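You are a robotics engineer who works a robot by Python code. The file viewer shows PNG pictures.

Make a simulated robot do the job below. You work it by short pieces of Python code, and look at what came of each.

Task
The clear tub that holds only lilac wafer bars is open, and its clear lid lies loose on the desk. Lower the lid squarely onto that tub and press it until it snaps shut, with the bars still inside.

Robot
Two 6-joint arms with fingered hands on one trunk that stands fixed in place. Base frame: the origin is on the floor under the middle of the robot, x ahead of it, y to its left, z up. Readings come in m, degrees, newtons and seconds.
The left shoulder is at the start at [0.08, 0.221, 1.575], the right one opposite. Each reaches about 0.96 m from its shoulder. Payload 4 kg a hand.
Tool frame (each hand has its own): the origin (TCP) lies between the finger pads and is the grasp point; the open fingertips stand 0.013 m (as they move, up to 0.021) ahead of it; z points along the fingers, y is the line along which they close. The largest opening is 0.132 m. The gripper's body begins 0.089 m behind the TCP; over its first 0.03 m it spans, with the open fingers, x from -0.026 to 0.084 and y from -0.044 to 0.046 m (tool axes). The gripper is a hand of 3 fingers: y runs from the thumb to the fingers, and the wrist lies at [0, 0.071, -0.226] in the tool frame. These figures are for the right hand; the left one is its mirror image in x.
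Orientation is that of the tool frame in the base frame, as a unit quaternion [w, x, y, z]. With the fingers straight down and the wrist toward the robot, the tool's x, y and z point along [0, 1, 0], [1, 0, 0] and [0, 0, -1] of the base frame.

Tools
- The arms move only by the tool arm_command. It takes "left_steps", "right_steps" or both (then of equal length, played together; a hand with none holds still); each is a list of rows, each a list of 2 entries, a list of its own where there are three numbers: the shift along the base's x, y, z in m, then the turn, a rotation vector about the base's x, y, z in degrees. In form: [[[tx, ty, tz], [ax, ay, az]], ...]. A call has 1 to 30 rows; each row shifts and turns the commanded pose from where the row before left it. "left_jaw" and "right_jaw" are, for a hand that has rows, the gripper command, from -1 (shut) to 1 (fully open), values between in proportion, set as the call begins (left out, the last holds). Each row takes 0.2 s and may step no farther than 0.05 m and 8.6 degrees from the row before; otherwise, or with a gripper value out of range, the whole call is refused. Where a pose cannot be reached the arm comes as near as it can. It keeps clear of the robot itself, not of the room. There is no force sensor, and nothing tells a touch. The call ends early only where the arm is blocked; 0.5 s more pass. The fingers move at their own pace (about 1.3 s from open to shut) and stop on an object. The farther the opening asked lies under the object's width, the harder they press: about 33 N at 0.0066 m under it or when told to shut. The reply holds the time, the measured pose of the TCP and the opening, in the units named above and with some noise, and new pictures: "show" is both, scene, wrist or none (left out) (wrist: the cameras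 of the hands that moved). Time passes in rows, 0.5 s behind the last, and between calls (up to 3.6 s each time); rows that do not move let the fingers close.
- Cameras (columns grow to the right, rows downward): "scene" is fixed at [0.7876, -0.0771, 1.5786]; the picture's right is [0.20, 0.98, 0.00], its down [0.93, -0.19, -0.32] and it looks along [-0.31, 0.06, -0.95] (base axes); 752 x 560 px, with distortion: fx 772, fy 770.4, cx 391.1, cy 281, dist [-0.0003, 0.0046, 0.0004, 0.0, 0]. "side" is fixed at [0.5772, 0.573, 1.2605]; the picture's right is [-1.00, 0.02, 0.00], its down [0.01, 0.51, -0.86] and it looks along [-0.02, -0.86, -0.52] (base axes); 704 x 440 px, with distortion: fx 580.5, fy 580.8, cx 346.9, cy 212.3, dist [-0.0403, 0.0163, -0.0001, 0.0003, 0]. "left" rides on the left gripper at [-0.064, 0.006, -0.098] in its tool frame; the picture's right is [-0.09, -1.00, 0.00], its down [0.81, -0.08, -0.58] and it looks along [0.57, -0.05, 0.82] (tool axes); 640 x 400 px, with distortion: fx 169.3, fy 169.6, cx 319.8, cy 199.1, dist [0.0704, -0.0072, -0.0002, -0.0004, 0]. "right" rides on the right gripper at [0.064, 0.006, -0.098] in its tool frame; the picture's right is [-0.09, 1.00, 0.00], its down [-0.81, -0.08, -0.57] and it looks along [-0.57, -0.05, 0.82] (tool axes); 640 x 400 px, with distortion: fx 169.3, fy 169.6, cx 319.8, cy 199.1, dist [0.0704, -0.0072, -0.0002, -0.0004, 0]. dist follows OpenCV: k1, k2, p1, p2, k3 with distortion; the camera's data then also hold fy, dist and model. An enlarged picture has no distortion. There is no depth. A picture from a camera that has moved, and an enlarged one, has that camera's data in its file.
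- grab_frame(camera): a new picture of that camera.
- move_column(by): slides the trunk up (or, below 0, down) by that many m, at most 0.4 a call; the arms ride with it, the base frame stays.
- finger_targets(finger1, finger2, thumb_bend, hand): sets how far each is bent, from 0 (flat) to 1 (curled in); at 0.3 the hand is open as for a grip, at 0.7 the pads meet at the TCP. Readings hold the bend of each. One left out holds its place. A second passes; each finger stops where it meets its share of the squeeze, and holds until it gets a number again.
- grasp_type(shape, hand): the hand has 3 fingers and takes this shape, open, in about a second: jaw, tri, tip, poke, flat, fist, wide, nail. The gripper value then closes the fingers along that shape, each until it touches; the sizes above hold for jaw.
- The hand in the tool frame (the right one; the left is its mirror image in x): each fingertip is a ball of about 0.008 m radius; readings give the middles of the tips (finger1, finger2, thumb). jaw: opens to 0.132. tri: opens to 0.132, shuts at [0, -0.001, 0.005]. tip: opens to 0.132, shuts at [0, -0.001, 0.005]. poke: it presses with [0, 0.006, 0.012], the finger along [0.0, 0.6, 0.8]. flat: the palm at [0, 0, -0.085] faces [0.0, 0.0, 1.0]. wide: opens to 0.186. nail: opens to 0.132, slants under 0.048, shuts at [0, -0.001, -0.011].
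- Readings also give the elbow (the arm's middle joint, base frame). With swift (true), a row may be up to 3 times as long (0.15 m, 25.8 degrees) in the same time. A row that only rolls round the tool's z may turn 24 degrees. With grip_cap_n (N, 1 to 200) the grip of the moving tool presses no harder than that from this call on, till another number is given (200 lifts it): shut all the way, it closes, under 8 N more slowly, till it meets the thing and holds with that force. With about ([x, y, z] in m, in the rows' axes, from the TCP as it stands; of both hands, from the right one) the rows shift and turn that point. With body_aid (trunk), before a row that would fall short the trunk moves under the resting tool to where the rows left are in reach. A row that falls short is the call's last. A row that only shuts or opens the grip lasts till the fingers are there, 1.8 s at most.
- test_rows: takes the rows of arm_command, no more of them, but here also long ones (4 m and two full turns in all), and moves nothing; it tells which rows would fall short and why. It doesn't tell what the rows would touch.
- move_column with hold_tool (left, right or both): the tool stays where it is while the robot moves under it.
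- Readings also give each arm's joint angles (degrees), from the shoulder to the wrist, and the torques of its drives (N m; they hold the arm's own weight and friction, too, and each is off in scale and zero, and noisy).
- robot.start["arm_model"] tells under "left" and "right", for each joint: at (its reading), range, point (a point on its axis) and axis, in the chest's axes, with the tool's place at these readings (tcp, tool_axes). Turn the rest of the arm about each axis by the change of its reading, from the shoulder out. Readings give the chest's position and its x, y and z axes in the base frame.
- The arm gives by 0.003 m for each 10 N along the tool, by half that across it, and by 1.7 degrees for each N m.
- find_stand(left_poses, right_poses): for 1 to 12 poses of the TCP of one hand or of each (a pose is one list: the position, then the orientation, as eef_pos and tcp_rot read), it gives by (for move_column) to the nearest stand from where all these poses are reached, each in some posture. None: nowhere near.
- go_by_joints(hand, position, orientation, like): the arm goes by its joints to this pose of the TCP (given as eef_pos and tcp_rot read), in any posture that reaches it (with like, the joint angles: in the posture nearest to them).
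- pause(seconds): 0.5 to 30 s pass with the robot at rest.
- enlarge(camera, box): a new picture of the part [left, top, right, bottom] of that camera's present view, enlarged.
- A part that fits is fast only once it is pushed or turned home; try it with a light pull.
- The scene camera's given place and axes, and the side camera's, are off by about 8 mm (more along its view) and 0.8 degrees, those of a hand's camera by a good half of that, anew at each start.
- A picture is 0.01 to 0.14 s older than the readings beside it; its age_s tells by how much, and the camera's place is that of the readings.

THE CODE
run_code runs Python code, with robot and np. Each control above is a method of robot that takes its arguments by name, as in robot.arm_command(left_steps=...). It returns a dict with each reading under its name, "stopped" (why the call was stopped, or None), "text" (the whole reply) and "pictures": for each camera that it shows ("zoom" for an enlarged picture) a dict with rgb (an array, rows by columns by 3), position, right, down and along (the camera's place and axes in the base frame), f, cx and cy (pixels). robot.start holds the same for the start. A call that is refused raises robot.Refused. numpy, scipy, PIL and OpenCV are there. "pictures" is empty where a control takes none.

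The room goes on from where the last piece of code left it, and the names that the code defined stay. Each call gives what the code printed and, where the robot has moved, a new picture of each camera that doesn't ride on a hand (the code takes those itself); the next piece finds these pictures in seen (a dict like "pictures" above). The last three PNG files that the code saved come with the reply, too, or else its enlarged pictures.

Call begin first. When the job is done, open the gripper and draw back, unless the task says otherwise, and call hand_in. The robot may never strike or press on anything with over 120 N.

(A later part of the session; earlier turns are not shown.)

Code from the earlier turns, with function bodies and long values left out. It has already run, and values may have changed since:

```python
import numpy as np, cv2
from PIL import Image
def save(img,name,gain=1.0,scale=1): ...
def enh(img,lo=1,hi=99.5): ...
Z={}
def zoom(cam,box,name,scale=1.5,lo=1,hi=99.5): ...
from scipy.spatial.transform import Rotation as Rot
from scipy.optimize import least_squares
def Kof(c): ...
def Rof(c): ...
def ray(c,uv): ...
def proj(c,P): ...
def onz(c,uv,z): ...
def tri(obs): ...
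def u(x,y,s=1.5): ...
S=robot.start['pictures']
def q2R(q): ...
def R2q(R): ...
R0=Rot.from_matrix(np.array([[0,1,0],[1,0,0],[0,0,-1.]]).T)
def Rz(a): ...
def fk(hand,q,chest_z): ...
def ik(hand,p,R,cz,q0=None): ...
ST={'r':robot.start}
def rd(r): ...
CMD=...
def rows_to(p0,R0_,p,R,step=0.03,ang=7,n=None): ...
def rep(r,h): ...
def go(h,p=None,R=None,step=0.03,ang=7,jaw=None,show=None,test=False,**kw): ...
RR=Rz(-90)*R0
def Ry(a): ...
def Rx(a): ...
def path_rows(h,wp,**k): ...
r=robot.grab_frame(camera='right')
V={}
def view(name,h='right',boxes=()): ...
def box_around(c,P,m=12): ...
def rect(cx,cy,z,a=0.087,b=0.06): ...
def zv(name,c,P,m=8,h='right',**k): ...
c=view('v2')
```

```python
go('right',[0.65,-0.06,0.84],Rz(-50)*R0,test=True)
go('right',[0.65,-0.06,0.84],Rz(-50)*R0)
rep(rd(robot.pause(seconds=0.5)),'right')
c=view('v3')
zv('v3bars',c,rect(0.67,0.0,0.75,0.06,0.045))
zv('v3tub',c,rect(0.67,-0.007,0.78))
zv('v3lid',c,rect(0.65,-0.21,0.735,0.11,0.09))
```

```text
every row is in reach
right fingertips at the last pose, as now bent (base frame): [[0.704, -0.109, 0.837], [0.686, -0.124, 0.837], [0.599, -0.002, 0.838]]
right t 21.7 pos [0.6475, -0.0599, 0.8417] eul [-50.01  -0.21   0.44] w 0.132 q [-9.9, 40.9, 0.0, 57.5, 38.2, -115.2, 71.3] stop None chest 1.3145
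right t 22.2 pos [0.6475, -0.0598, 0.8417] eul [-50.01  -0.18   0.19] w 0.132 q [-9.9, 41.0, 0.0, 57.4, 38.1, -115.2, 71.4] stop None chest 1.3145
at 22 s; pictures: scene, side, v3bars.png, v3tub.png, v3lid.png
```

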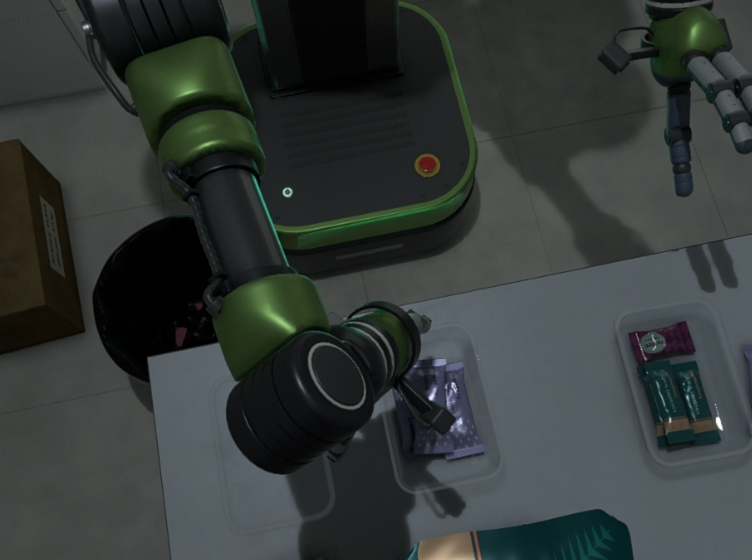

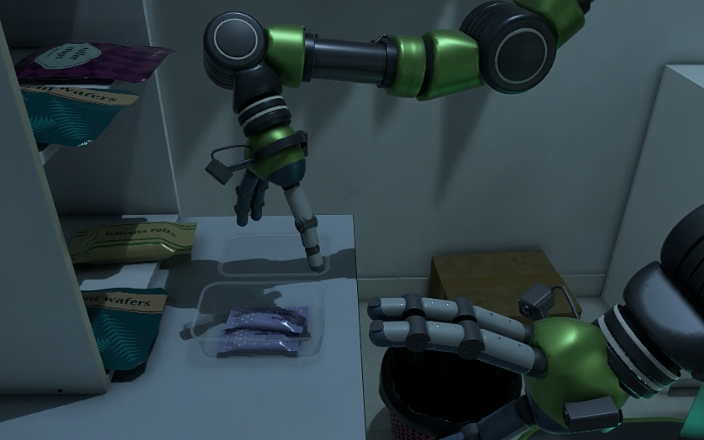

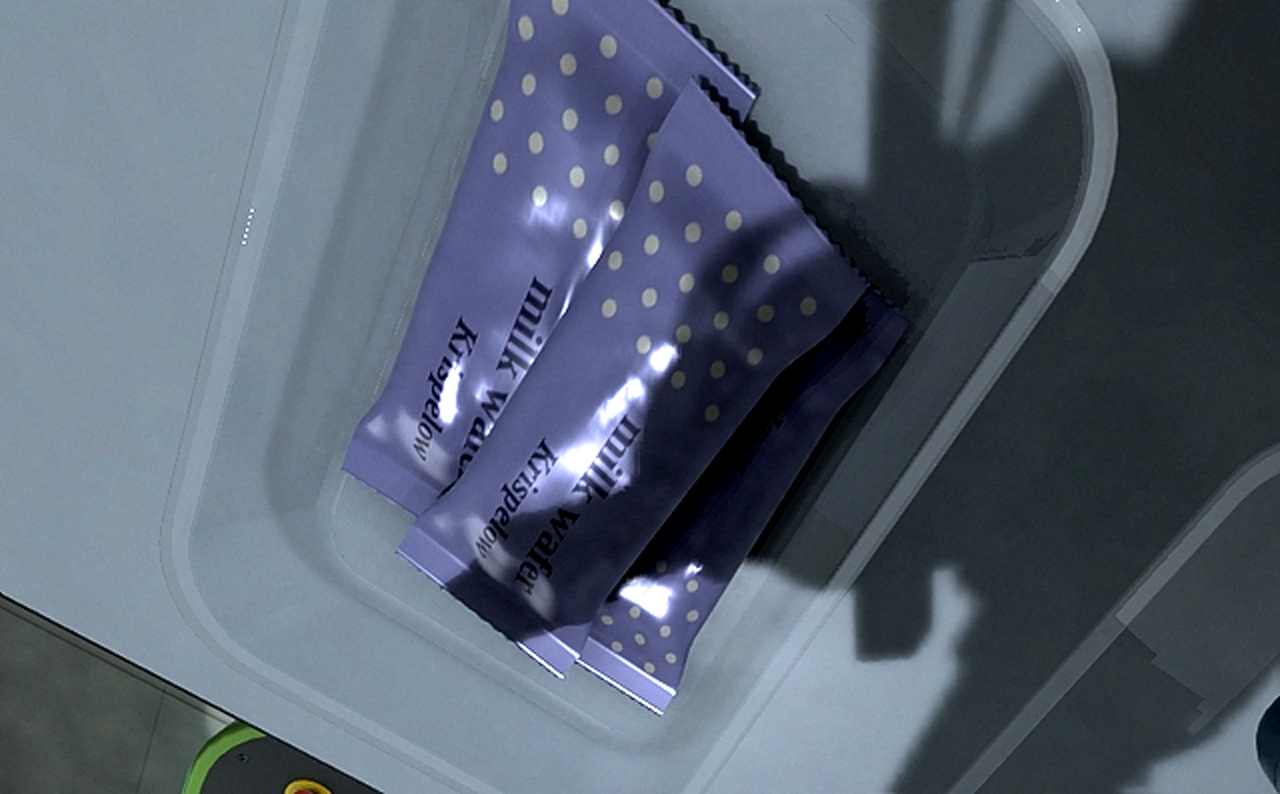

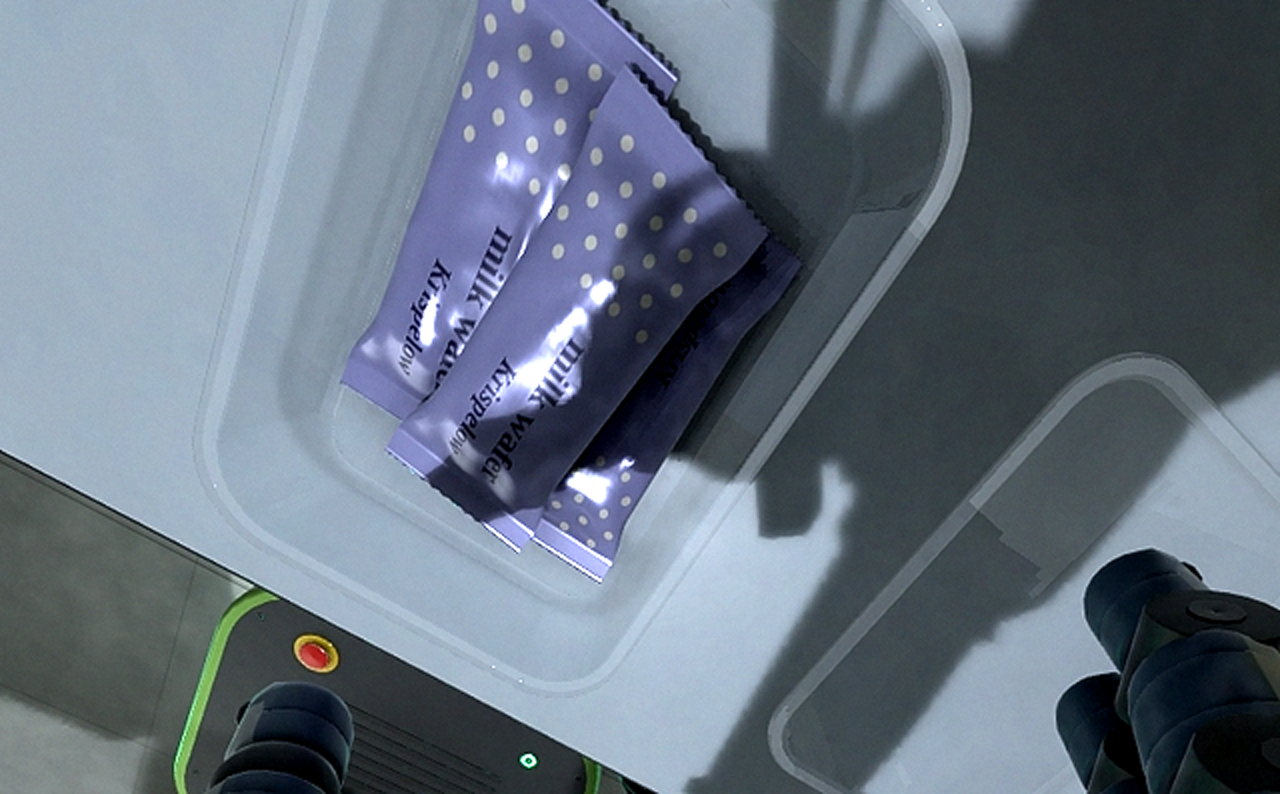

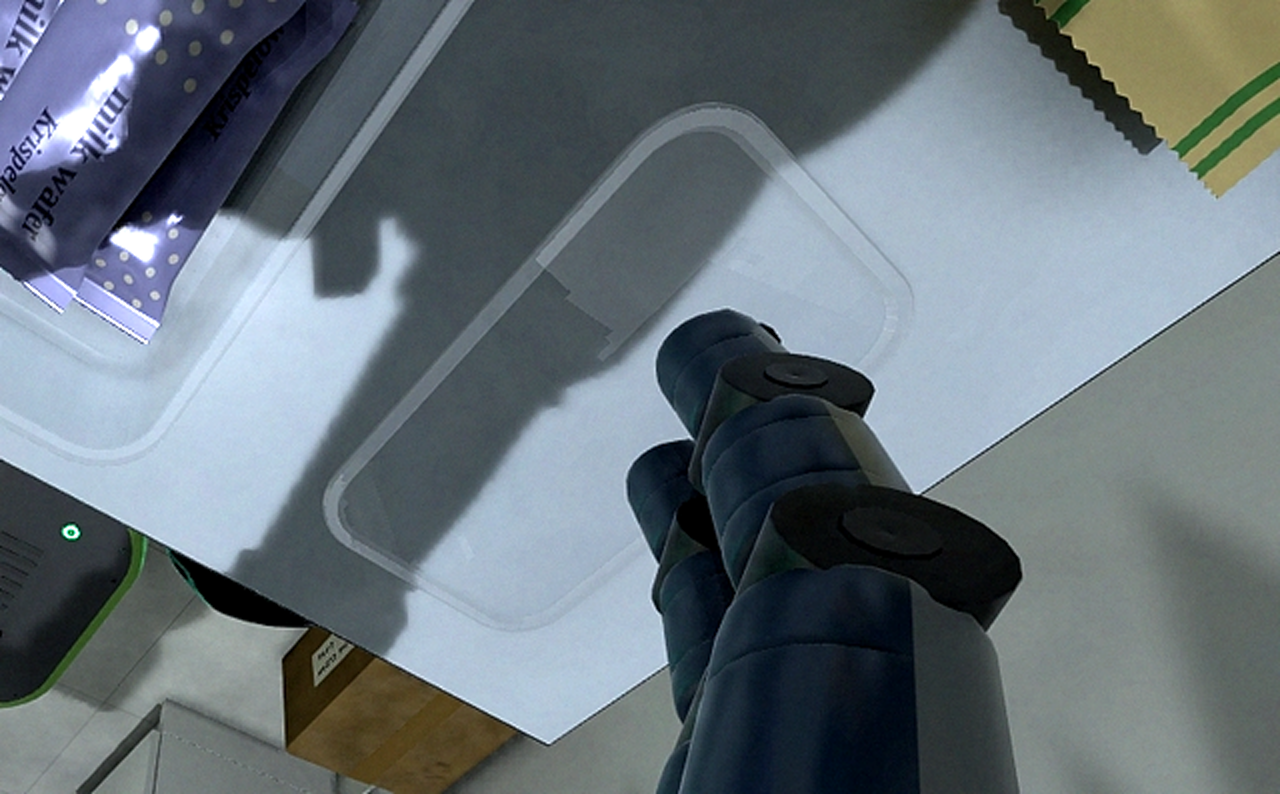

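```python
go('right',[0.65,-0.10,0.84],Rz(-135)*R0,test=True)
go('right',[0.65,-0.10,0.84],Rz(-135)*R0)
rep(rd(robot.pause(seconds=0.5)),'right')
c=view('v4')
zv('v4bars',c,rect(0.67,0.0,0.75,0.06,0.045))
zv('v4tub',c,rect(0.67,-0.007,0.78))
zv('v4lid',c,rect(0.65,-0.21,0.735,0.11,0.09))
```

```text
every row is in reach
right fingertips at the last pose, as now bent (base frame): [[0.604, -0.161, 0.837], [0.587, -0.144, 0.837], [0.701, -0.047, 0.838]]
right t 25.4 pos [0.6463, -0.0998, 0.8424] eul [-135.03   -0.04    0.11] w 0.132 q [-7.9, 23.7, 0.0, 86.4, 23.4, -77.3, 144.6] stop None chest 1.3145
right t 25.9 pos [0.6463, -0.0998, 0.8425] eul [-135.03   -0.04    0.11] w 0.132 q [-7.9, 23.7, 0.0, 86.4, 23.4, -77.3, 144.6] stop None chest 1.3145
at 26 s; pictures: scene, side, v4bars.png, v4tub.png, v4lid.png
```

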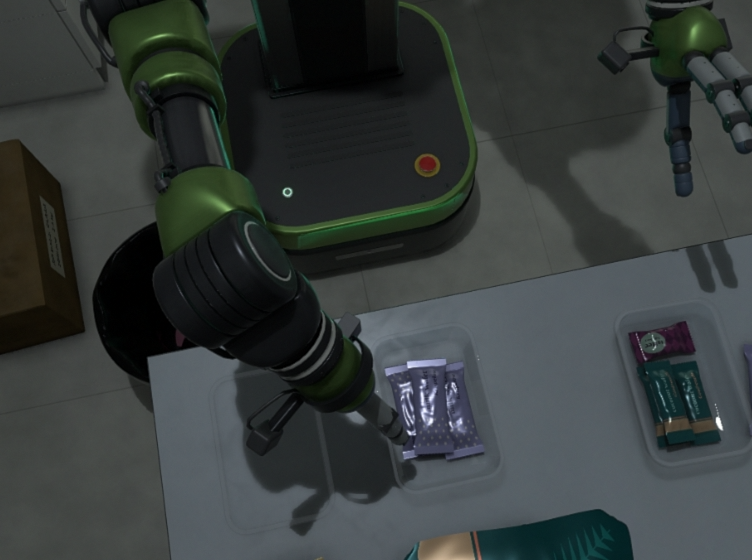

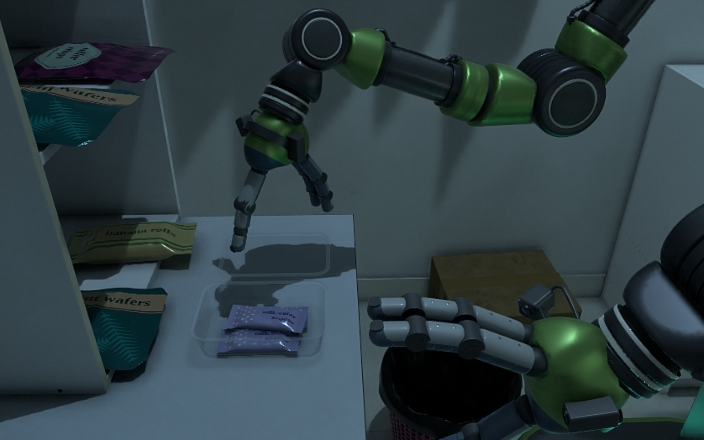

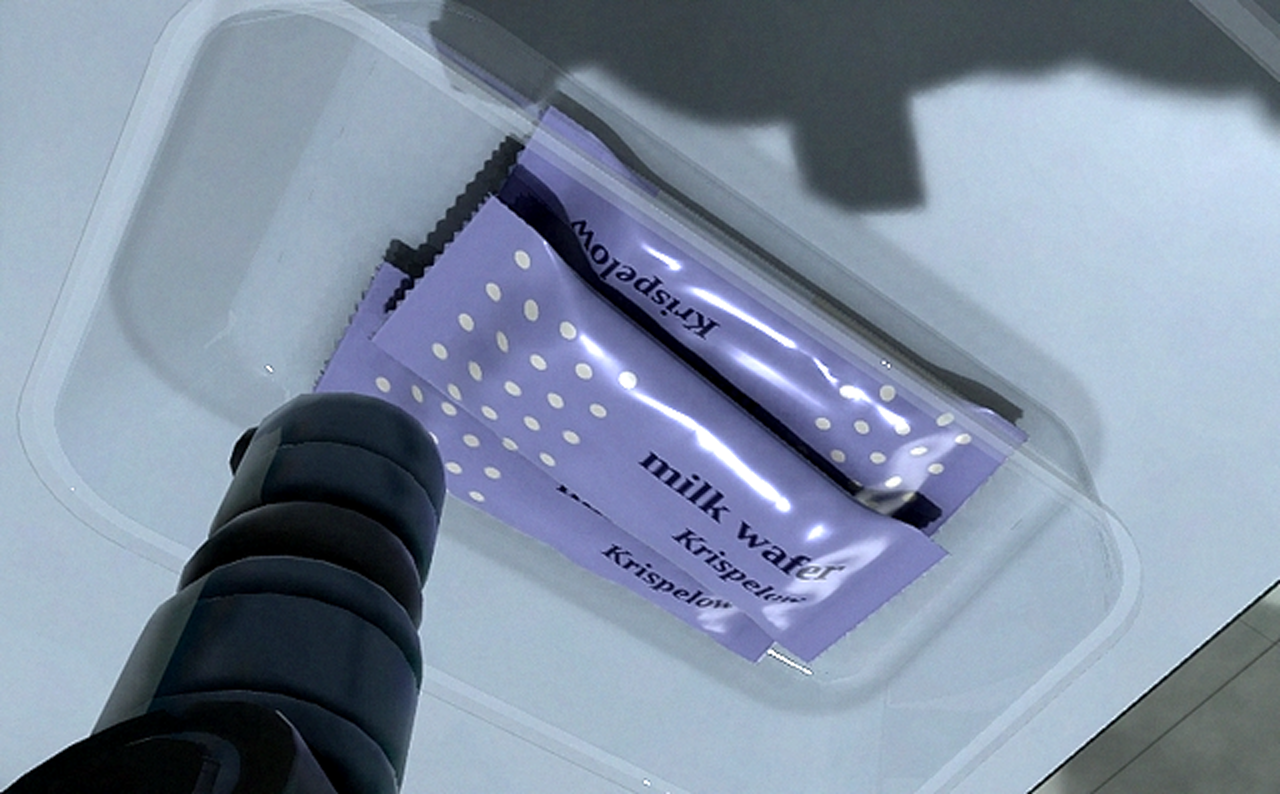

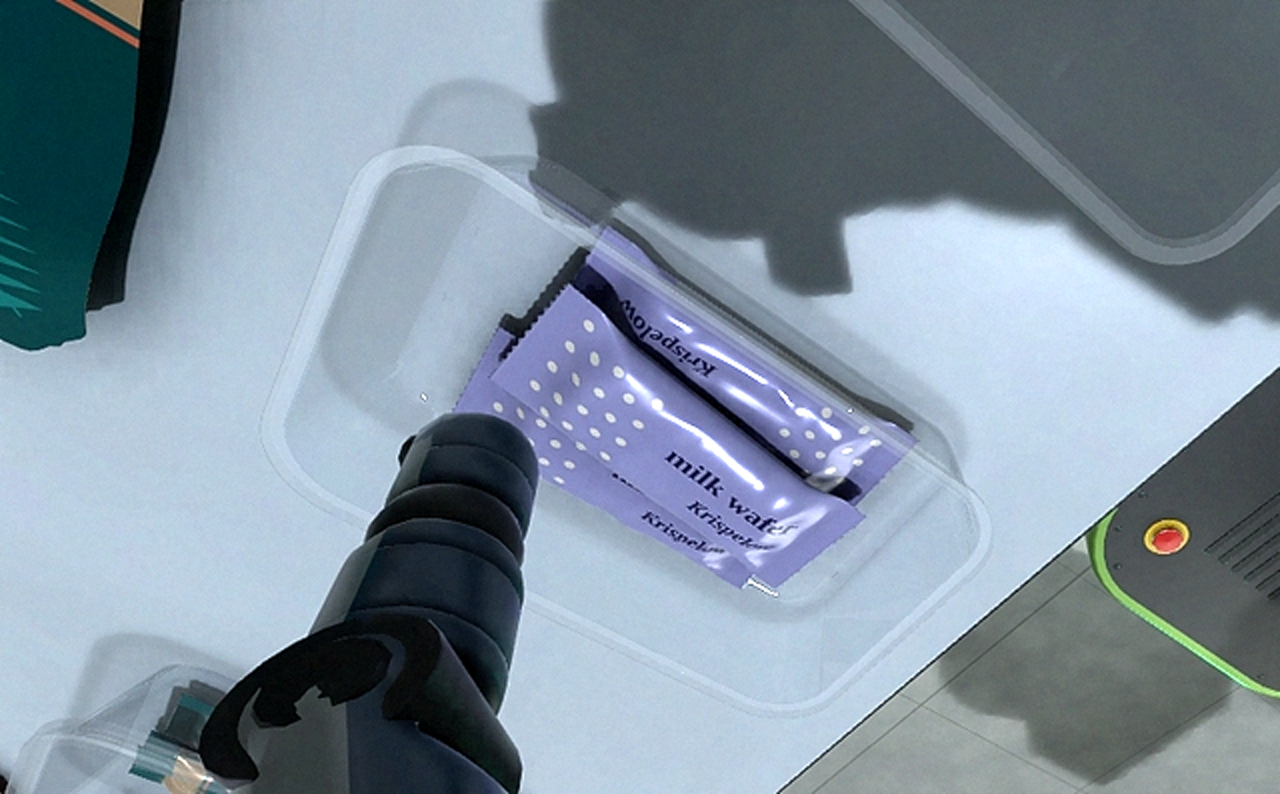

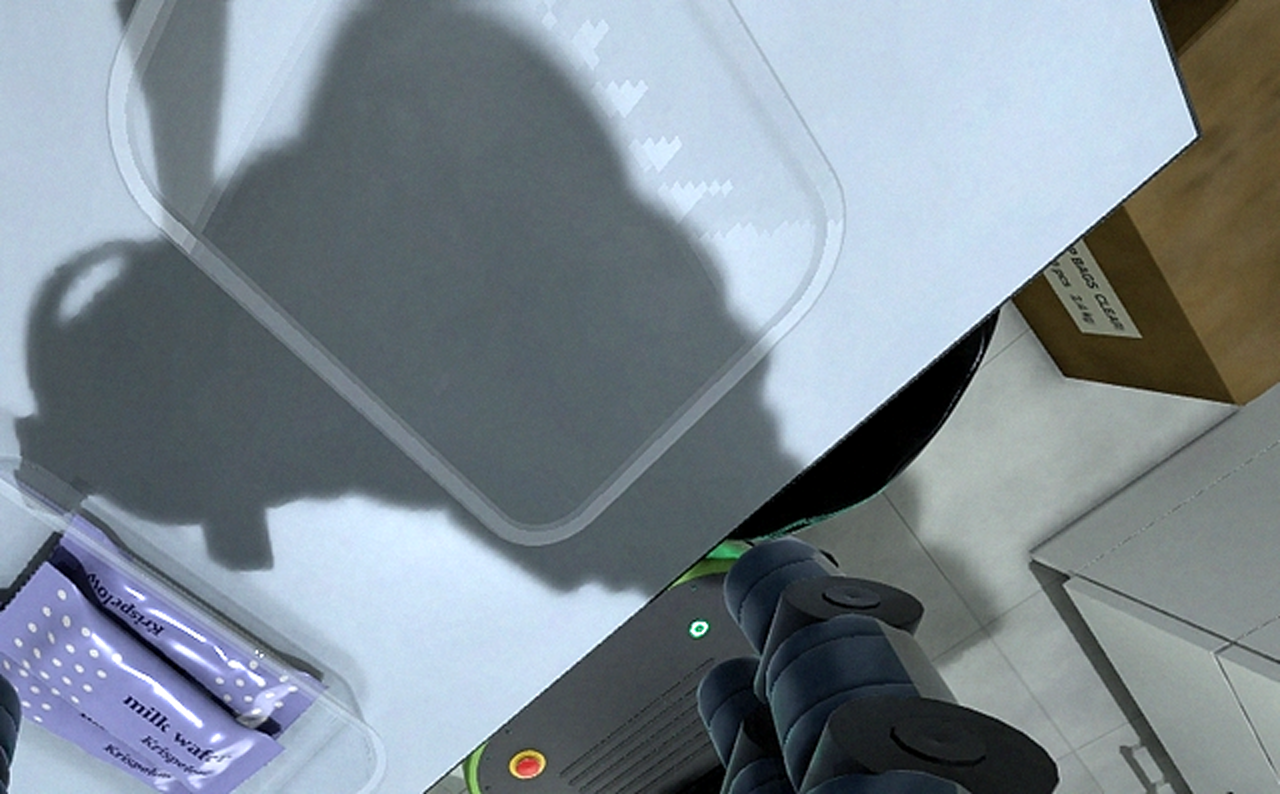

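```python
for n in ('t0','l0','t1','l1'): Z[n]['cam']='scene'; V[n]=Z[n]
for n in ('st0','sl0','s1'): Z[n]['cam']='side'; V[n]=Z[n]
V['scene0']=dict(S['scene'],cam='scene')
V['v0']=dict(S['right'],cam='right',tp=np.array(robot.start['right_eef_pos']),tR=q2R(robot.start['right_tcp_rot']))
SC={'scene0':1}
def sc(n): return SC.get(n, 2 if V[n]['cam'] in('left','right') else 1.5)
OB={
'A1':{'t0':(588,580),'st0':(354,351),'v1z2':(447,215),'v2bars':(640,230),'v3bars':(693,175),'v4bars':(440,351)},
'A2':{'t0':(549,582),'st0':(366,317),'v1z2':(502,220),'v2bars':(692,233),'v3bars':(733,220),'v4bars':(466,322)},
'A3':{'t0':(510,584),'st0':(378,284),'v1z2':(557,224),'v2bars':(745,237),'v3bars':(771,264),'v4bars':(493,292)},
'A4':{'t0':(469,587),'st0':(392,250),'v1z2':(613,228),'v2bars':(799,240),'v3bars':(808,306),'v4bars':(522,259)},
'E1':{'t0':(575,467),'st0':(474,324),'v2bars':(643,392),'v3bars':(609,308),'v4bars':(548,460)},
'E4':{'t0':(471,474),'v1z2':(595,395),'v2bars':(776,398),'v3bars':(712,413),'v4bars':(627,380)},
'C1':{'t0':(590,185),'st0':(808,414),'v1z2':(675,693),'v2bars':(598,701),'v3bars':(396,551)},
'C2':{'t0':(411,198),'v1z2':(888,701),'v2bars':(789,709),'v3bars':(562,679),'v4bars':(949,553)},
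'D':{'t0':(308,230),'v2bars':(894,672),'v3bars':(661,715),'v4bars':(1028,434),'st0':(850,240)},
'F':{'t0':(668,199),'st0':(780,534),'v2bars':(519,663),'v3bars':(342,468),'v4bars':(757,661),'v1z2':(624,651)},
'G':{'t0':(769,616),'st0':(243,544),'v1z2':(204,114),'v2bars':(408,143)},
'K':{'v1z1':(1146,671),'v3lid':(549,744),'v4lid':(1198,136),'scene0':(148,357),'s1':(854,16),'v0':(588,267)},
'LED':{'v2tub':(798,750),'v3tub':(528,760),'v4lid':(699,628),'scene0':(287.3,192),'v0':(378,111)},
'ES':{'v2tub':(604,765),'v3tub':(316,655),'v4tub':(1167,539),'scene0':(427,165)},
}
import re
def grp(n):
    m=re.match(r'v\d+',n); return m.group(0) if m and V[n]['cam'] in ('right','left') else None
def corr(c,par,g=None):
    d=dict(c); M=Rof(c); x=par[c['cam']]
    p=np.array(c['position'])+M.T@x[:3]; M=Rot.from_rotvec(x[3:]).as_matrix()@M
    if g is not None and g in par:
        y=par[g]; Q=Rot.from_rotvec(y[3:]).as_matrix(); p=c['tp']+Q@(p-c['tp'])+y[:3]; M=M@Q.T
    d['position']=p; d['right'],d['down'],d['along']=M; return d
def BA(OB):
    names=list(OB); gs=sorted({grp(n) for o in OB.values() for n in o if grp(n)}); cams=['right','scene','side']; keys=cams+gs
    P0=np.array([tri([(V[n],u(*p,sc(n))) for n,p in OB[k].items()])[0] for k in names])
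    sig=np.concatenate([[.003]*3+[.006]*3]+[[.006]*3+[.01]*3]*2+[[.0006]*3+[.002]*3]*len(gs))
    def un(x): return {k:x[6*i:6*i+6] for i,k in enumerate(keys)}, x[6*len(keys):].reshape(-1,3)
    vs={n for o in OB.values() for n in o}
    def f(x,pr=False):
        par,P=un(x); C={n:corr(V[n],par,grp(n)) for n in vs}; res=[x[:len(sig)]/sig]
        for k,p in zip(names,P):
            es=[]
            for n,uv in OB[k].items():
                e=(proj(C[n],p)[0]-u(*uv,sc(n))); res.append(e/0.7); es.append((n,e.round(1).tolist()))
            if pr: print(k,p,es)
        return np.concatenate(res)
    s=least_squares(f,np.r_[np.zeros(len(sig)),P0.ravel()],loss='soft_l1',x_scale=0.001)
    f(s.x,True); par,P=un(s.x)
    for k in par: print(k,(par[k][:3]*1000).round(1),np.degrees(par[k][3:]).round(2))
    cov=np.linalg.inv(s.jac.T@s.jac); sd=np.sqrt(np.diag(cov)); print('sd',sd[:6],sd[len(sig):len(sig)+3])
    return par,dict(zip(names,P))
PAR,PT=BA(OB)
```

```text
A1 [0.7081 0.0033 0.7509] [('t0', [0.2, -0.5]), ('st0', [-0.2, 0.1]), ('v1z2', [-0.2, -0.1]), ('v2bars', [0.1, 0.0]), ('v3bars', [0.4, 0.2]), ('v4bars', [0.1, -0.0])]
A2 [ 0.7069 -0.0057  0.7517] [('t0', [0.1, -0.2]), ('st0', [0.2, 0.1]), ('v1z2', [-0.3, -0.5]), ('v2bars', [0.2, 0.2]), ('v3bars', [0.0, 0.1]), ('v4bars', [0.1, -0.1])]
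A3 [ 0.7056 -0.0146  0.7525] [('t0', [-0.1, -0.1]), ('st0', [0.6, -0.2]), ('v1z2', [-0.2, -0.3]), ('v2bars', [-0.1, -0.1]), ('v3bars', [-0.2, -0.3]), ('v4bars', [0.3, -0.2])]
A4 [ 0.7044 -0.0239  0.7535] [('t0', [0.2, -0.4]), ('st0', [-0.5, -0.1]), ('v1z2', [0.2, -0.3]), ('v2bars', [0.0, 0.1]), ('v3bars', [0.0, -0.0]), ('v4bars', [0.2, 0.1])]
E1 [0.6836 0.0053 0.7592] [('t0', [0.4, -0.1]), ('st0', [0.3, -0.2]), ('v2bars', [0.1, -0.1]), ('v3bars', [-0.1, 0.0]), ('v4bars', [-0.2, -0.4])]
E4 [ 0.6806 -0.0184  0.7603] [('t0', [0.2, 0.4]), ('v1z2', [24.6, 0.4]), ('v2bars', [0.3, 0.1]), ('v3bars', [0.1, -0.4]), ('v4bars', [-1.3, 1.0])]
C1 [0.6187 0.0241 0.7518] [('t0', [-0.2, -0.1]), ('st0', [-0.9, 0.3]), ('v1z2', [0.1, 0.9]), ('v2bars', [-0.0, 0.0]), ('v3bars', [0.1, 0.1])]
C2 [ 0.6132 -0.0179  0.7514] [('t0', [-0.0, -0.1]), ('v1z2', [-0.1, 0.2]), ('v2bars', [-0.1, -0.5]), ('v3bars', [-0.1, 0.2]), ('v4bars', [0.1, -0.1])]
D [ 0.6135 -0.0428  0.7386] [('t0', [0.2, 0.9]), ('v2bars', [-0.2, 0.1]), ('v3bars', [-0.1, -0.1]), ('v4bars', [0.5, 0.0]), ('st0', [0.2, -0.2])]
F [0.6233 0.0429 0.7392] [('t0', [-1.0, -0.1]), ('st0', [0.2, 0.2]), ('v2bars', [0.1, 0.4]), ('v3bars', [0.1, 0.0]), ('v4bars', [-0.7, 0.5]), ('v1z2', [-0.2, -0.9])]
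G [0.7239 0.0433 0.7392] [('t0', [-0.2, 1.0]), ('st0', [0.0, -0.1]), ('v1z2', [0.2, 0.8]), ('v2bars', [-0.8, -0.2])]
K [ 0.5457 -0.2999  0.7302] [('v1z1', [-0.3, 0.1]), ('v3lid', [-0.4, -0.1]), ('v4lid', [-0.0, -0.2]), ('scene0', [-0.9, -0.3]), ('s1', [-0.4, -0.0]), ('v0', [-0.1, 0.1])]
LED [ 0.1507 -0.1354  0.2569] [('v2tub', [0.1, 0.0]), ('v3tub', [0.2, -0.0]), ('v4lid', [0.1, -0.0]), ('scene0', [0.2, -0.1]), ('v0', [-0.0, -0.0])]
ES [0.1524 0.1316 0.2643] [('v2tub', [0.4, -0.0]), ('v3tub', [-0.4, 0.0]), ('v4tub', [0.2, -0.2]), ('scene0', [0.2, 0.1])]
right [ 0.6  2.1 -0.7] [-0.04 -0.03  0.23]
scene [ 1.9 -3.2  1.7] [ 0.24 -0.32 -0.15]
side [7.1 6.6 6.2] [-0.29  0.3  -0.06]
v0 [-0.1 -0.   0. ] [ 0.    0.01 -0.  ]
v1 [-0.7 -0.1 -0.5] [-0.02  0.05 -0.01]
v2 [0.  0.2 0.2] [ 0.01 -0.01  0.04]
v3 [ 0.5 -0.1 -0.3] [ 0.04 -0.01 -0.08]
v4 [ 0.2 -0.1  0.7] [-0.02  0.01  0.08]
sd [0.0008 0.0019 0.0024 0.0019 0.0028 0.0032] [0.0008 0.0008 0.0033]
at 26 s; pictures: none, as the robot has not moved
```

```python
def C(n): return corr(V[n],PAR,grp(n))
def sdf(P,x):
    cx,cy,th,a,b,r=x[:6]; c,s=np.cos(th),np.sin(th); d=P[:,:2]-[cx,cy]
    q=np.abs(np.c_[d[:,0]*c+d[:,1]*s,-d[:,0]*s+d[:,1]*c])-[a-r,b-r]
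    return np.linalg.norm(np.maximum(q,0),axis=1)+np.minimum(q.max(1),0)-r
def outline(x,z,n=12,off=0):
    cx,cy,th,a,b,r=x[:6]; pts=[]
    for k,(i,j) in enumerate([(1,1),(-1,1),(-1,-1),(1,-1)]):
        for t in np.linspace(k*np.pi/2,(k+1)*np.pi/2,n): pts.append([i*(a-r)+(r+off)*np.cos(t),j*(b-r)+(r+off)*np.sin(t)])
    pts=np.array(pts+[pts[0]]); pts=np.concatenate([np.linspace(p,q,max(2,int(np.linalg.norm(p-q)/0.003)),endpoint=False) for p,q in zip(pts[:-1],pts[1:])])
    c,s=np.cos(th),np.sin(th); return np.c_[cx+pts[:,0]*c-pts[:,1]*s,cy+pts[:,0]*s+pts[:,1]*c,np.full(len(pts),z)]
def fit(pts,x0):
    def f(x): return np.concatenate([sdf(onz(C(n),[u(*p,sc(n)) for p in ps],x[6]),x) for n,ps in pts.items()])*1000
    s=least_squares(f,x0,x_scale=0.001,loss='soft_l1',f_scale=0.5); i=0
    for n,ps in pts.items(): print(n,s.fun[i:i+len(ps)].round(1)); i+=len(ps)
    print(s.x,np.degrees(s.x[2])); return s.x
LP={'v1z0':[(400,163),(600,137),(800,108),(156,350),(190,520),(240,715),(1070,300),(1060,520),(1046,760),(200,228),(1020,160)],
'v1z1':[(180,200),(250,450),(310,555),(450,575),(700,557),(850,510),(880,380),(893,150)],
'l0':[(450,57),(600,23),(285,250),(345,680),(790,195),(852,550),(550,802),(750,755),(305,105),(745,42)],
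'v4lid':[(300,348),(450,494),(650,478),(800,318),(800,105),(750,25),(108,100)],
'v2lid':[(600,51),(800,22),(385,280),(320,590),(900,237),(760,508)],
'sl0':[(300,156),(750,150),(65,305),(972,330),(300,524),(700,516)]}
XL=fit(LP,[0.667,-0.183,0,0.086,0.058,0.02,0.735])
TP_={'t0':[(400,65),(560,29),(260,290),(335,640),(750,220),(840,570),(560,793),(740,751),(265,110),(700,45)],
'v2tub':[(520,107),(700,86),(385,270),(480,620),(863,260),(842,600),(620,727),(740,717),(845,115),(395,150)],
'v3tub':[(272,100),(205,400),(300,583),(450,660),(940,222),(800,418),(660,615)],
'v4tub':[(330,230),(275,370),(330,508),(650,667),(920,630),(990,540),(420,146)],
'st0':[(400,75),(750,70),(100,280),(975,250),(300,463),(700,465)]}
XT=fit(TP_,[0.667,-0.003,0,0.085,0.057,0.02,0.78])
```

```text
v1z0 [-0.2 -0.2  0.1 -0.  -0.3  0.5 -0.5 -0.4 -0.4 -0.  -0.2]
v1z1 [-0.2 -0.   0.3 -0.3 -0.2  0.5 -0.6 -0.7]
l0 [-0.5  0.3 -0.2 -0.3  0.2 -0.4  1.1  0.5  0.1 -0.1]
v4lid [-2.3  0.   3.8 -0.1  0.6  0.4 -0.4]
v2lid [-0.1  0.5 -0.5  0.2  3.6  3. ]
sl0 [ 0.3  0.  -0.5 -0.4  1.6  1.1]
[ 0.6706 -0.1799  0.0051  0.0854  0.0588  0.0241  0.7322] 0.29111015141334706
t0 [-0.6  0.4  0.4 -0.6 -1.6 -0.7 -0.5 -1.2  0.1  0.9]
v2tub [ 0.2  0.1 -0.1  0.9 -0.2  0.5 -2.1 -2.9  0.2  0.1]
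v3tub [ 0.3 -0.8  3.9  2.8  0.3  0.2  0.5]
v4tub [ 0.6  0.7 -0.7  0.9  1.7 -0.7 -0.5]
st0 [-0.4 -0.3 -0.3 -0.9 -0.3  1.7]
[ 0.6699  0.0001 -0.0005  0.0843  0.0573  0.0234  0.7722] -0.029934666291189283
at 26 s; pictures: none, as the robot has not moved
```

```python
from scipy.ndimage import map_coordinates, gaussian_filter1d
from PIL import ImageDraw
def line_pts(x,side,off,z,t):
    cx,cy,th,a,b,r=x[:6]
    if side=='+y': p=np.stack([t*(a-r),b+off+0*t],-1)
    if side=='-y': p=np.stack([t*(a-r),-b-off+0*t],-1)
    if side=='+x': p=np.stack([a+off+0*t,t*(b-r)],-1)
    if side=='-x': p=np.stack([-a-off+0*t,t*(b-r)],-1)
    c,s=np.cos(th),np.sin(th); return np.stack([cx+p[...,0]*c-p[...,1]*s,cy+p[...,0]*s+p[...,1]*c,z+0*p[...,0]],-1)
def profile(c,x,side,z,offs,tr=(-.9,.9)):
    t=np.linspace(*tr,150); P=line_pts(x,side,offs[:,None]+0*t,z,t[None,:]+0*offs[:,None]); uv=proj(c,P.reshape(-1,3)).reshape(len(offs),len(t),2)
    g=np.log(c['rgb'].astype(float).mean(2)+5); I=map_coordinates(g,[uv[...,1],uv[...,0]],order=1,cval=np.nan)
    return I
def section(x,side,views,z0,zs=(-0.006,0.012),os_=(-0.014,0.006),Cf=None):
    offs=np.arange(-0.04,0.04,0.0001); O=np.arange(*os_,0.00005); ZZ=z0+np.arange(zs[1],zs[0],-0.00005); img=np.zeros((len(ZZ),len(O),3))
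    cols=[(1,0,0),(0,1,0),(0,.4,1),(.7,.7,0),(.7,0,.7),(0,.7,.7),(.5,.5,.5)]
    for n,col in zip(views,cols):
        c=(Cf or C)(n); I=profile(c,x,side,z0,offs); d=np.abs(gaussian_filter1d(np.nan_to_num(np.nanmean(np.clip(np.diff(I,axis=0),-.02,.02),axis=1)),0.7))
        d=np.clip(d/np.percentile(d[(offs[1:]>-0.014)&(offs[1:]<0.008)],97),0,1)
        p=np.array(c['position']); m0=line_pts(x,side,np.array(0.),z0,np.array(0.)); m1=line_pts(x,side,np.array(1.),z0,np.array(0.)); oc=(p-m0)@(m1-m0)
        o0=oc+(O[None,:]-oc)*(p[2]-z0)/(p[2]-ZZ[:,None])
        img+=np.interp(o0,offs[1:]-0.00005,d)[...,None]**1.5*np.array(col)*0.6
    im=Image.fromarray((np.clip(img,0,1)*255).astype(np.uint8)); dr=ImageDraw.Draw(im)
    for o in np.arange(os_[0],os_[1],0.002):
        X=(o-os_[0])/0.00005; dr.line([X,0,X,6]); dr.text((X+2,6),f'{o*1000:.0f}')
    for z in np.arange(zs[0],zs[1],0.002):
        Y=(zs[1]-z)/0.00005; dr.line([0,Y,6,Y]); dr.text((8,Y-5),f'{(z0+z)*1000:.0f}')
    dr.text((60,25),side+' '+' '.join(views)); return np.array(im)
import warnings; warnings.filterwarnings('ignore')
XL0=np.array([0.6706,-0.1799,0.003,0.0854,0.0588,0.024])
a=[section(XL0,'+y',['v1z0','v2lid','l0','sl0','v4lid','v3lid'],0.730),section(XL0,'-y',['v1z0','v2lid','l0','sl0'],0.730),
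   section(XL0,'+x',['v1z0','v2lid','l0','sl0','v3lid'],0.730),section(XL0,'-x',['v1z1','v4lid','l0','sl0','v3lid'],0.730)]
save(np.vstack([np.hstack(a[:2]),np.hstack(a[2:])]),'sec.png',1,1.5)
XT0=np.array([0.6699,0.0001,0,0.0843,0.0573,0.0234])
k=dict(zs=(-0.010,0.012))
a=[section(XT0,'+y',['v2tub','v3tub','t0','st0','v1z2'],0.774,**k),section(XT0,'-y',['v2tub','v3tub','t0','st0','v4bars'],0.774,**k),
   section(XT0,'+x',['v2tub','v4bars','t0','st0'],0.774,**k),section(XT0,'-x',['v2tub','v3tub','t0','st0','v4tub'],0.774,**k)]
save(np.vstack([np.hstack(a[:2]),np.hstack(a[2:])]),'sec2.png',1,1.3)
```

```text
at 26 s; pictures: sec.png, sec2.png
```

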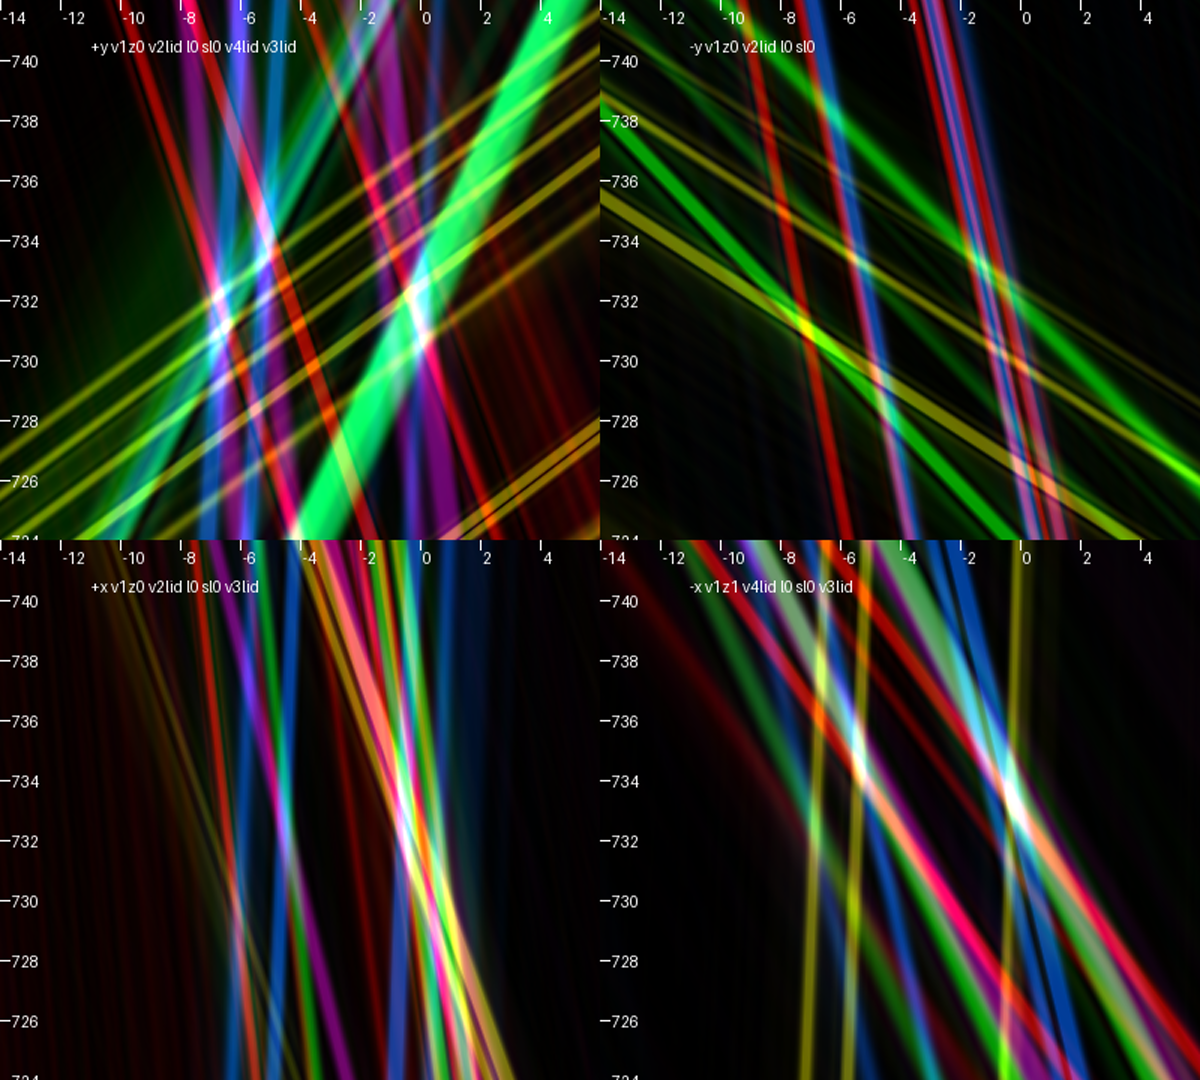

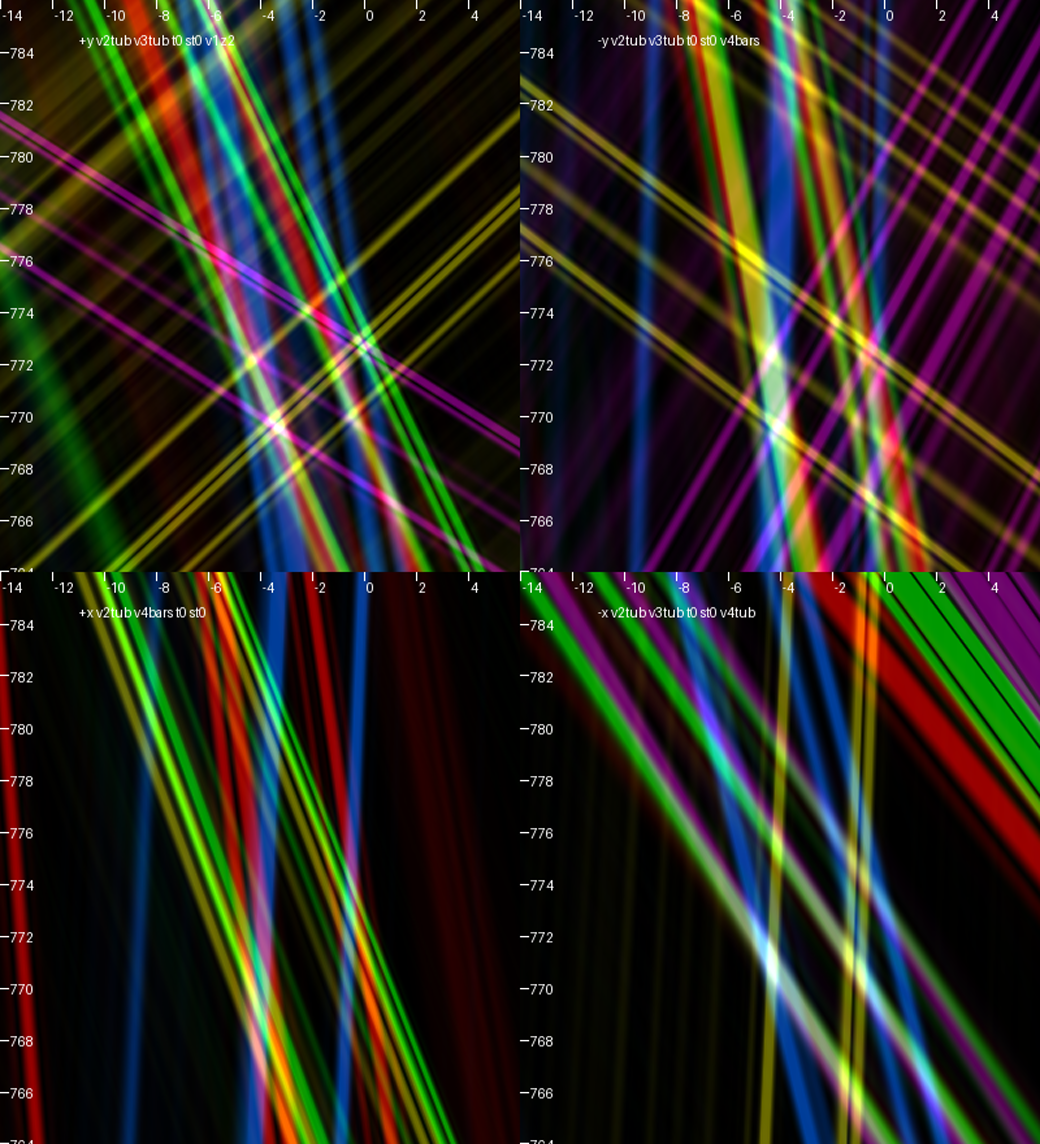

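```python
def tips(r=None,h='right'):
    r=r or ST['r']; return np.array(r[h+'_eef_pos'])+q2R(r[h+'_tcp_rot']).apply(np.array(r[h+'_fingertips']))
go('right',[0.6735,-0.1794,0.84],RR)
go('right',[0.6735,-0.1794,0.79],RR,jaw=0.89,step=0.02)
r=rd(robot.pause(seconds=0.5)); rep(r,'right'); print(r['right_fingertips'],r['right_bend']); print(tips())
c=view('v5',boxes=[[170,60,470,250]])
```

```text
right t 27.9 pos [0.671, -0.179, 0.8414] eul [-90.    -0.11   0.11] w 0.132 q [2.9, 35.3, 0.0, 67.4, 41.0, -101.4, 96.0] stop None chest 1.3145
right t 29.1 pos [0.6701, -0.1791, 0.7919] eul [-90.11  -0.11  -0.  ] w 0.1265 q [2.9, 34.9, 0.0, 59.7, 40.2, -95.2, 90.7] stop None chest 1.3145
right t 29.6 pos [0.6701, -0.1791, 0.792] eul [-90.11  -0.11  -0.  ] w 0.1243 q [2.9, 34.8, 0.0, 59.8, 40.2, -95.2, 90.7] stop None chest 1.3145
[[0.0117, 0.0698, 0.0049], [-0.0123, 0.0694, 0.0051], [0.0005, -0.0705, 0.0038]] [0.32, 0.32, 0.32]
[[ 0.6817 -0.2489  0.7871]
 [ 0.6577 -0.2485  0.7869]
 [ 0.6707 -0.1086  0.7882]]
at 30 s; pictures: scene, side, v5.png, v5z0.png
```

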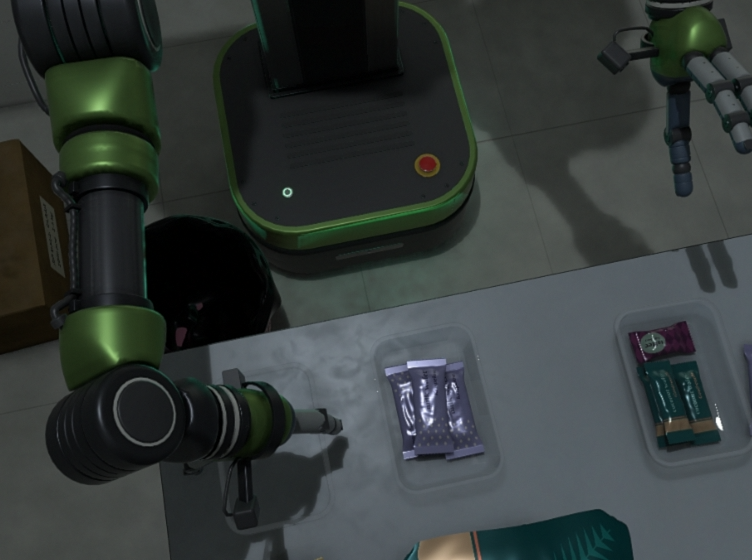

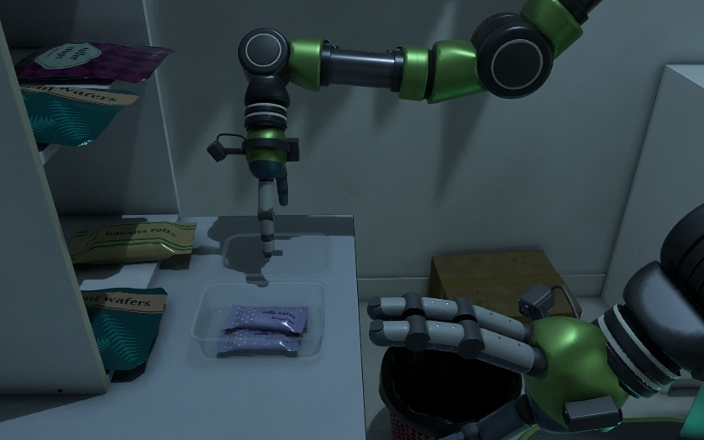

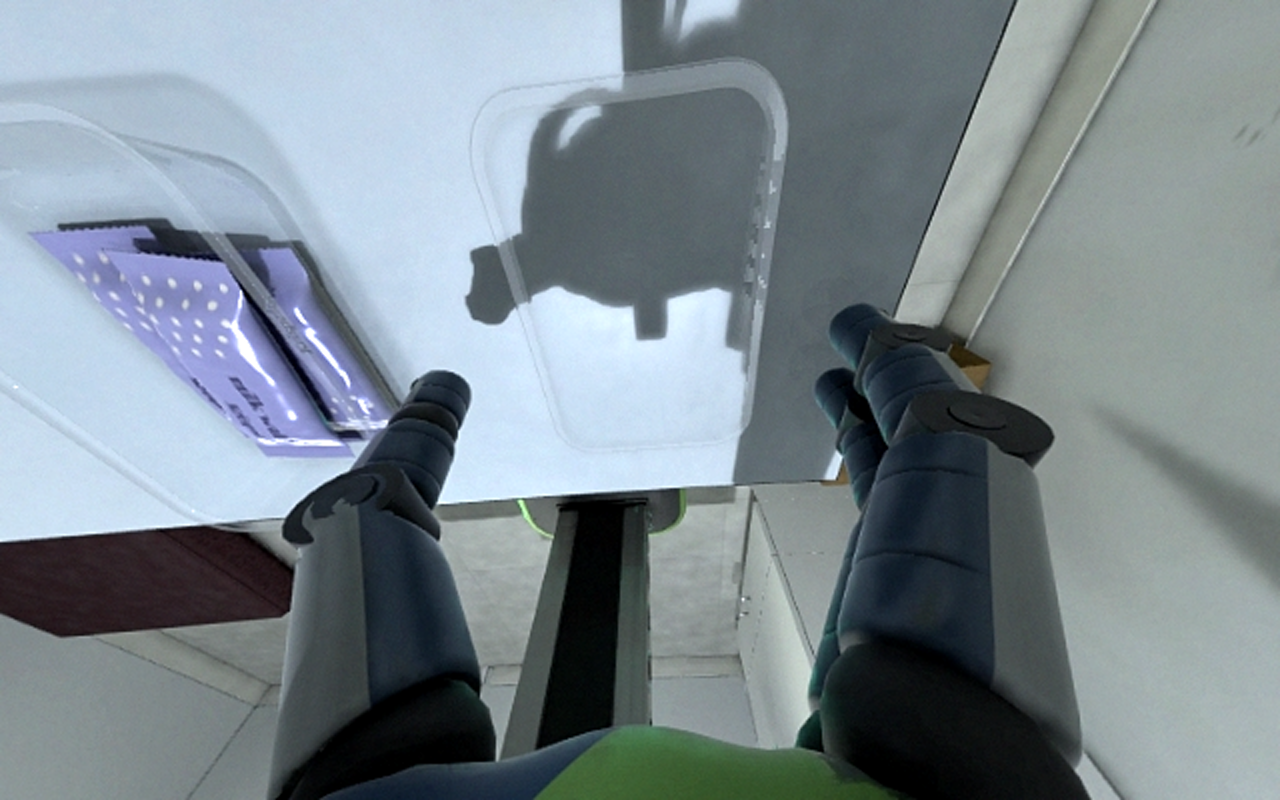

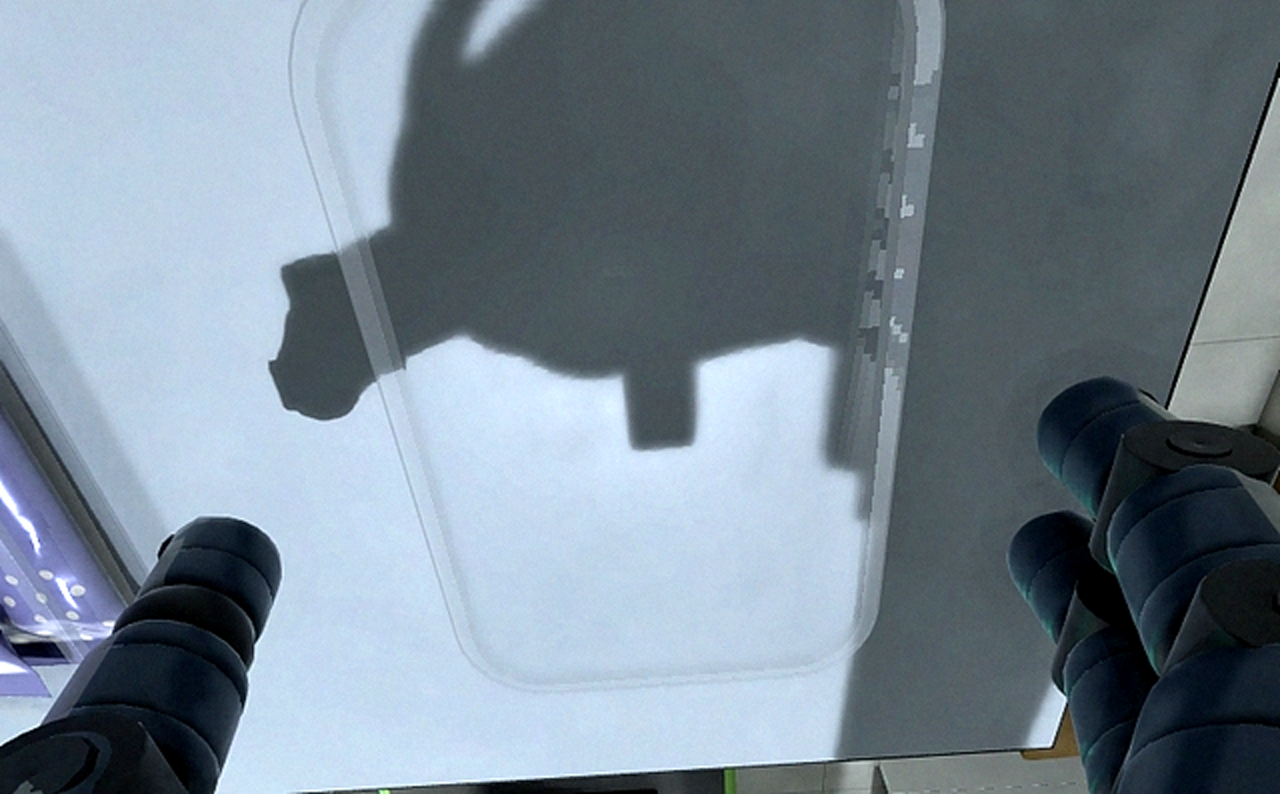

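```python
RG=Rx(-0.5)*Rz(0.2)*RR
go('right',[0.674,-0.1797,0.76],RG,step=0.01)
go('right',[0.674,-0.1797,0.748],RG,step=0.005)
def probe(h,zs,thr=0.0009):
    base=ST['r'][h+'_eef_pos'][2]-CMD[h][0][2]
    for z in zs:
        p=CMD[h][0].copy(); dz=z-p[2]; p[2]=z
        r=rd(robot.arm_command(**{h+'_steps':[[[0,0,float(dz)],[0,0,0]],[[0,0,0],[0,0,0]]]})); CMD[h][0]=p
        e=r[h+'_eef_pos'][2]-z-base
        print(round(z,4),r[h+'_eef_pos'],'lag',round(e*1000,1),'tipz',tips(r,h)[:,2],'w',r[h+'_gripper_width'],r[h+'_joint torques'],r['stopped'])
        if e>thr or r['stopped']: break
probe('right',np.arange(0.747,0.7365,-0.001))
c=view('v6',boxes=[[190,130,330,217],[360,110,500,197]])
```

```text
right t 30.9 pos [0.6708, -0.1804, 0.762] eul [-90.11   0.12  -0.57] w 0.1243 q [2.7, 35.6, 0.0, 53.6, 39.5, -91.1, 87.4] stop None chest 1.3145
right t 31.8 pos [0.6714, -0.1791, 0.7501] eul [-90.11   0.12  -0.57] w 0.1243 q [2.7, 36.0, 0.0, 51.0, 39.5, -89.3, 86.0] stop None chest 1.3145
0.747 [0.6727, -0.1799, 0.75] lag 0.9 tipz [0.7458 0.7456 0.7455] w 0.1243 [0.57, 18.04, 0.77, 10.34, 0.41, 0.24, -0.08] None
at 32 s; pictures: scene, side, v6.png, v6z0.png, v6z1.png
```

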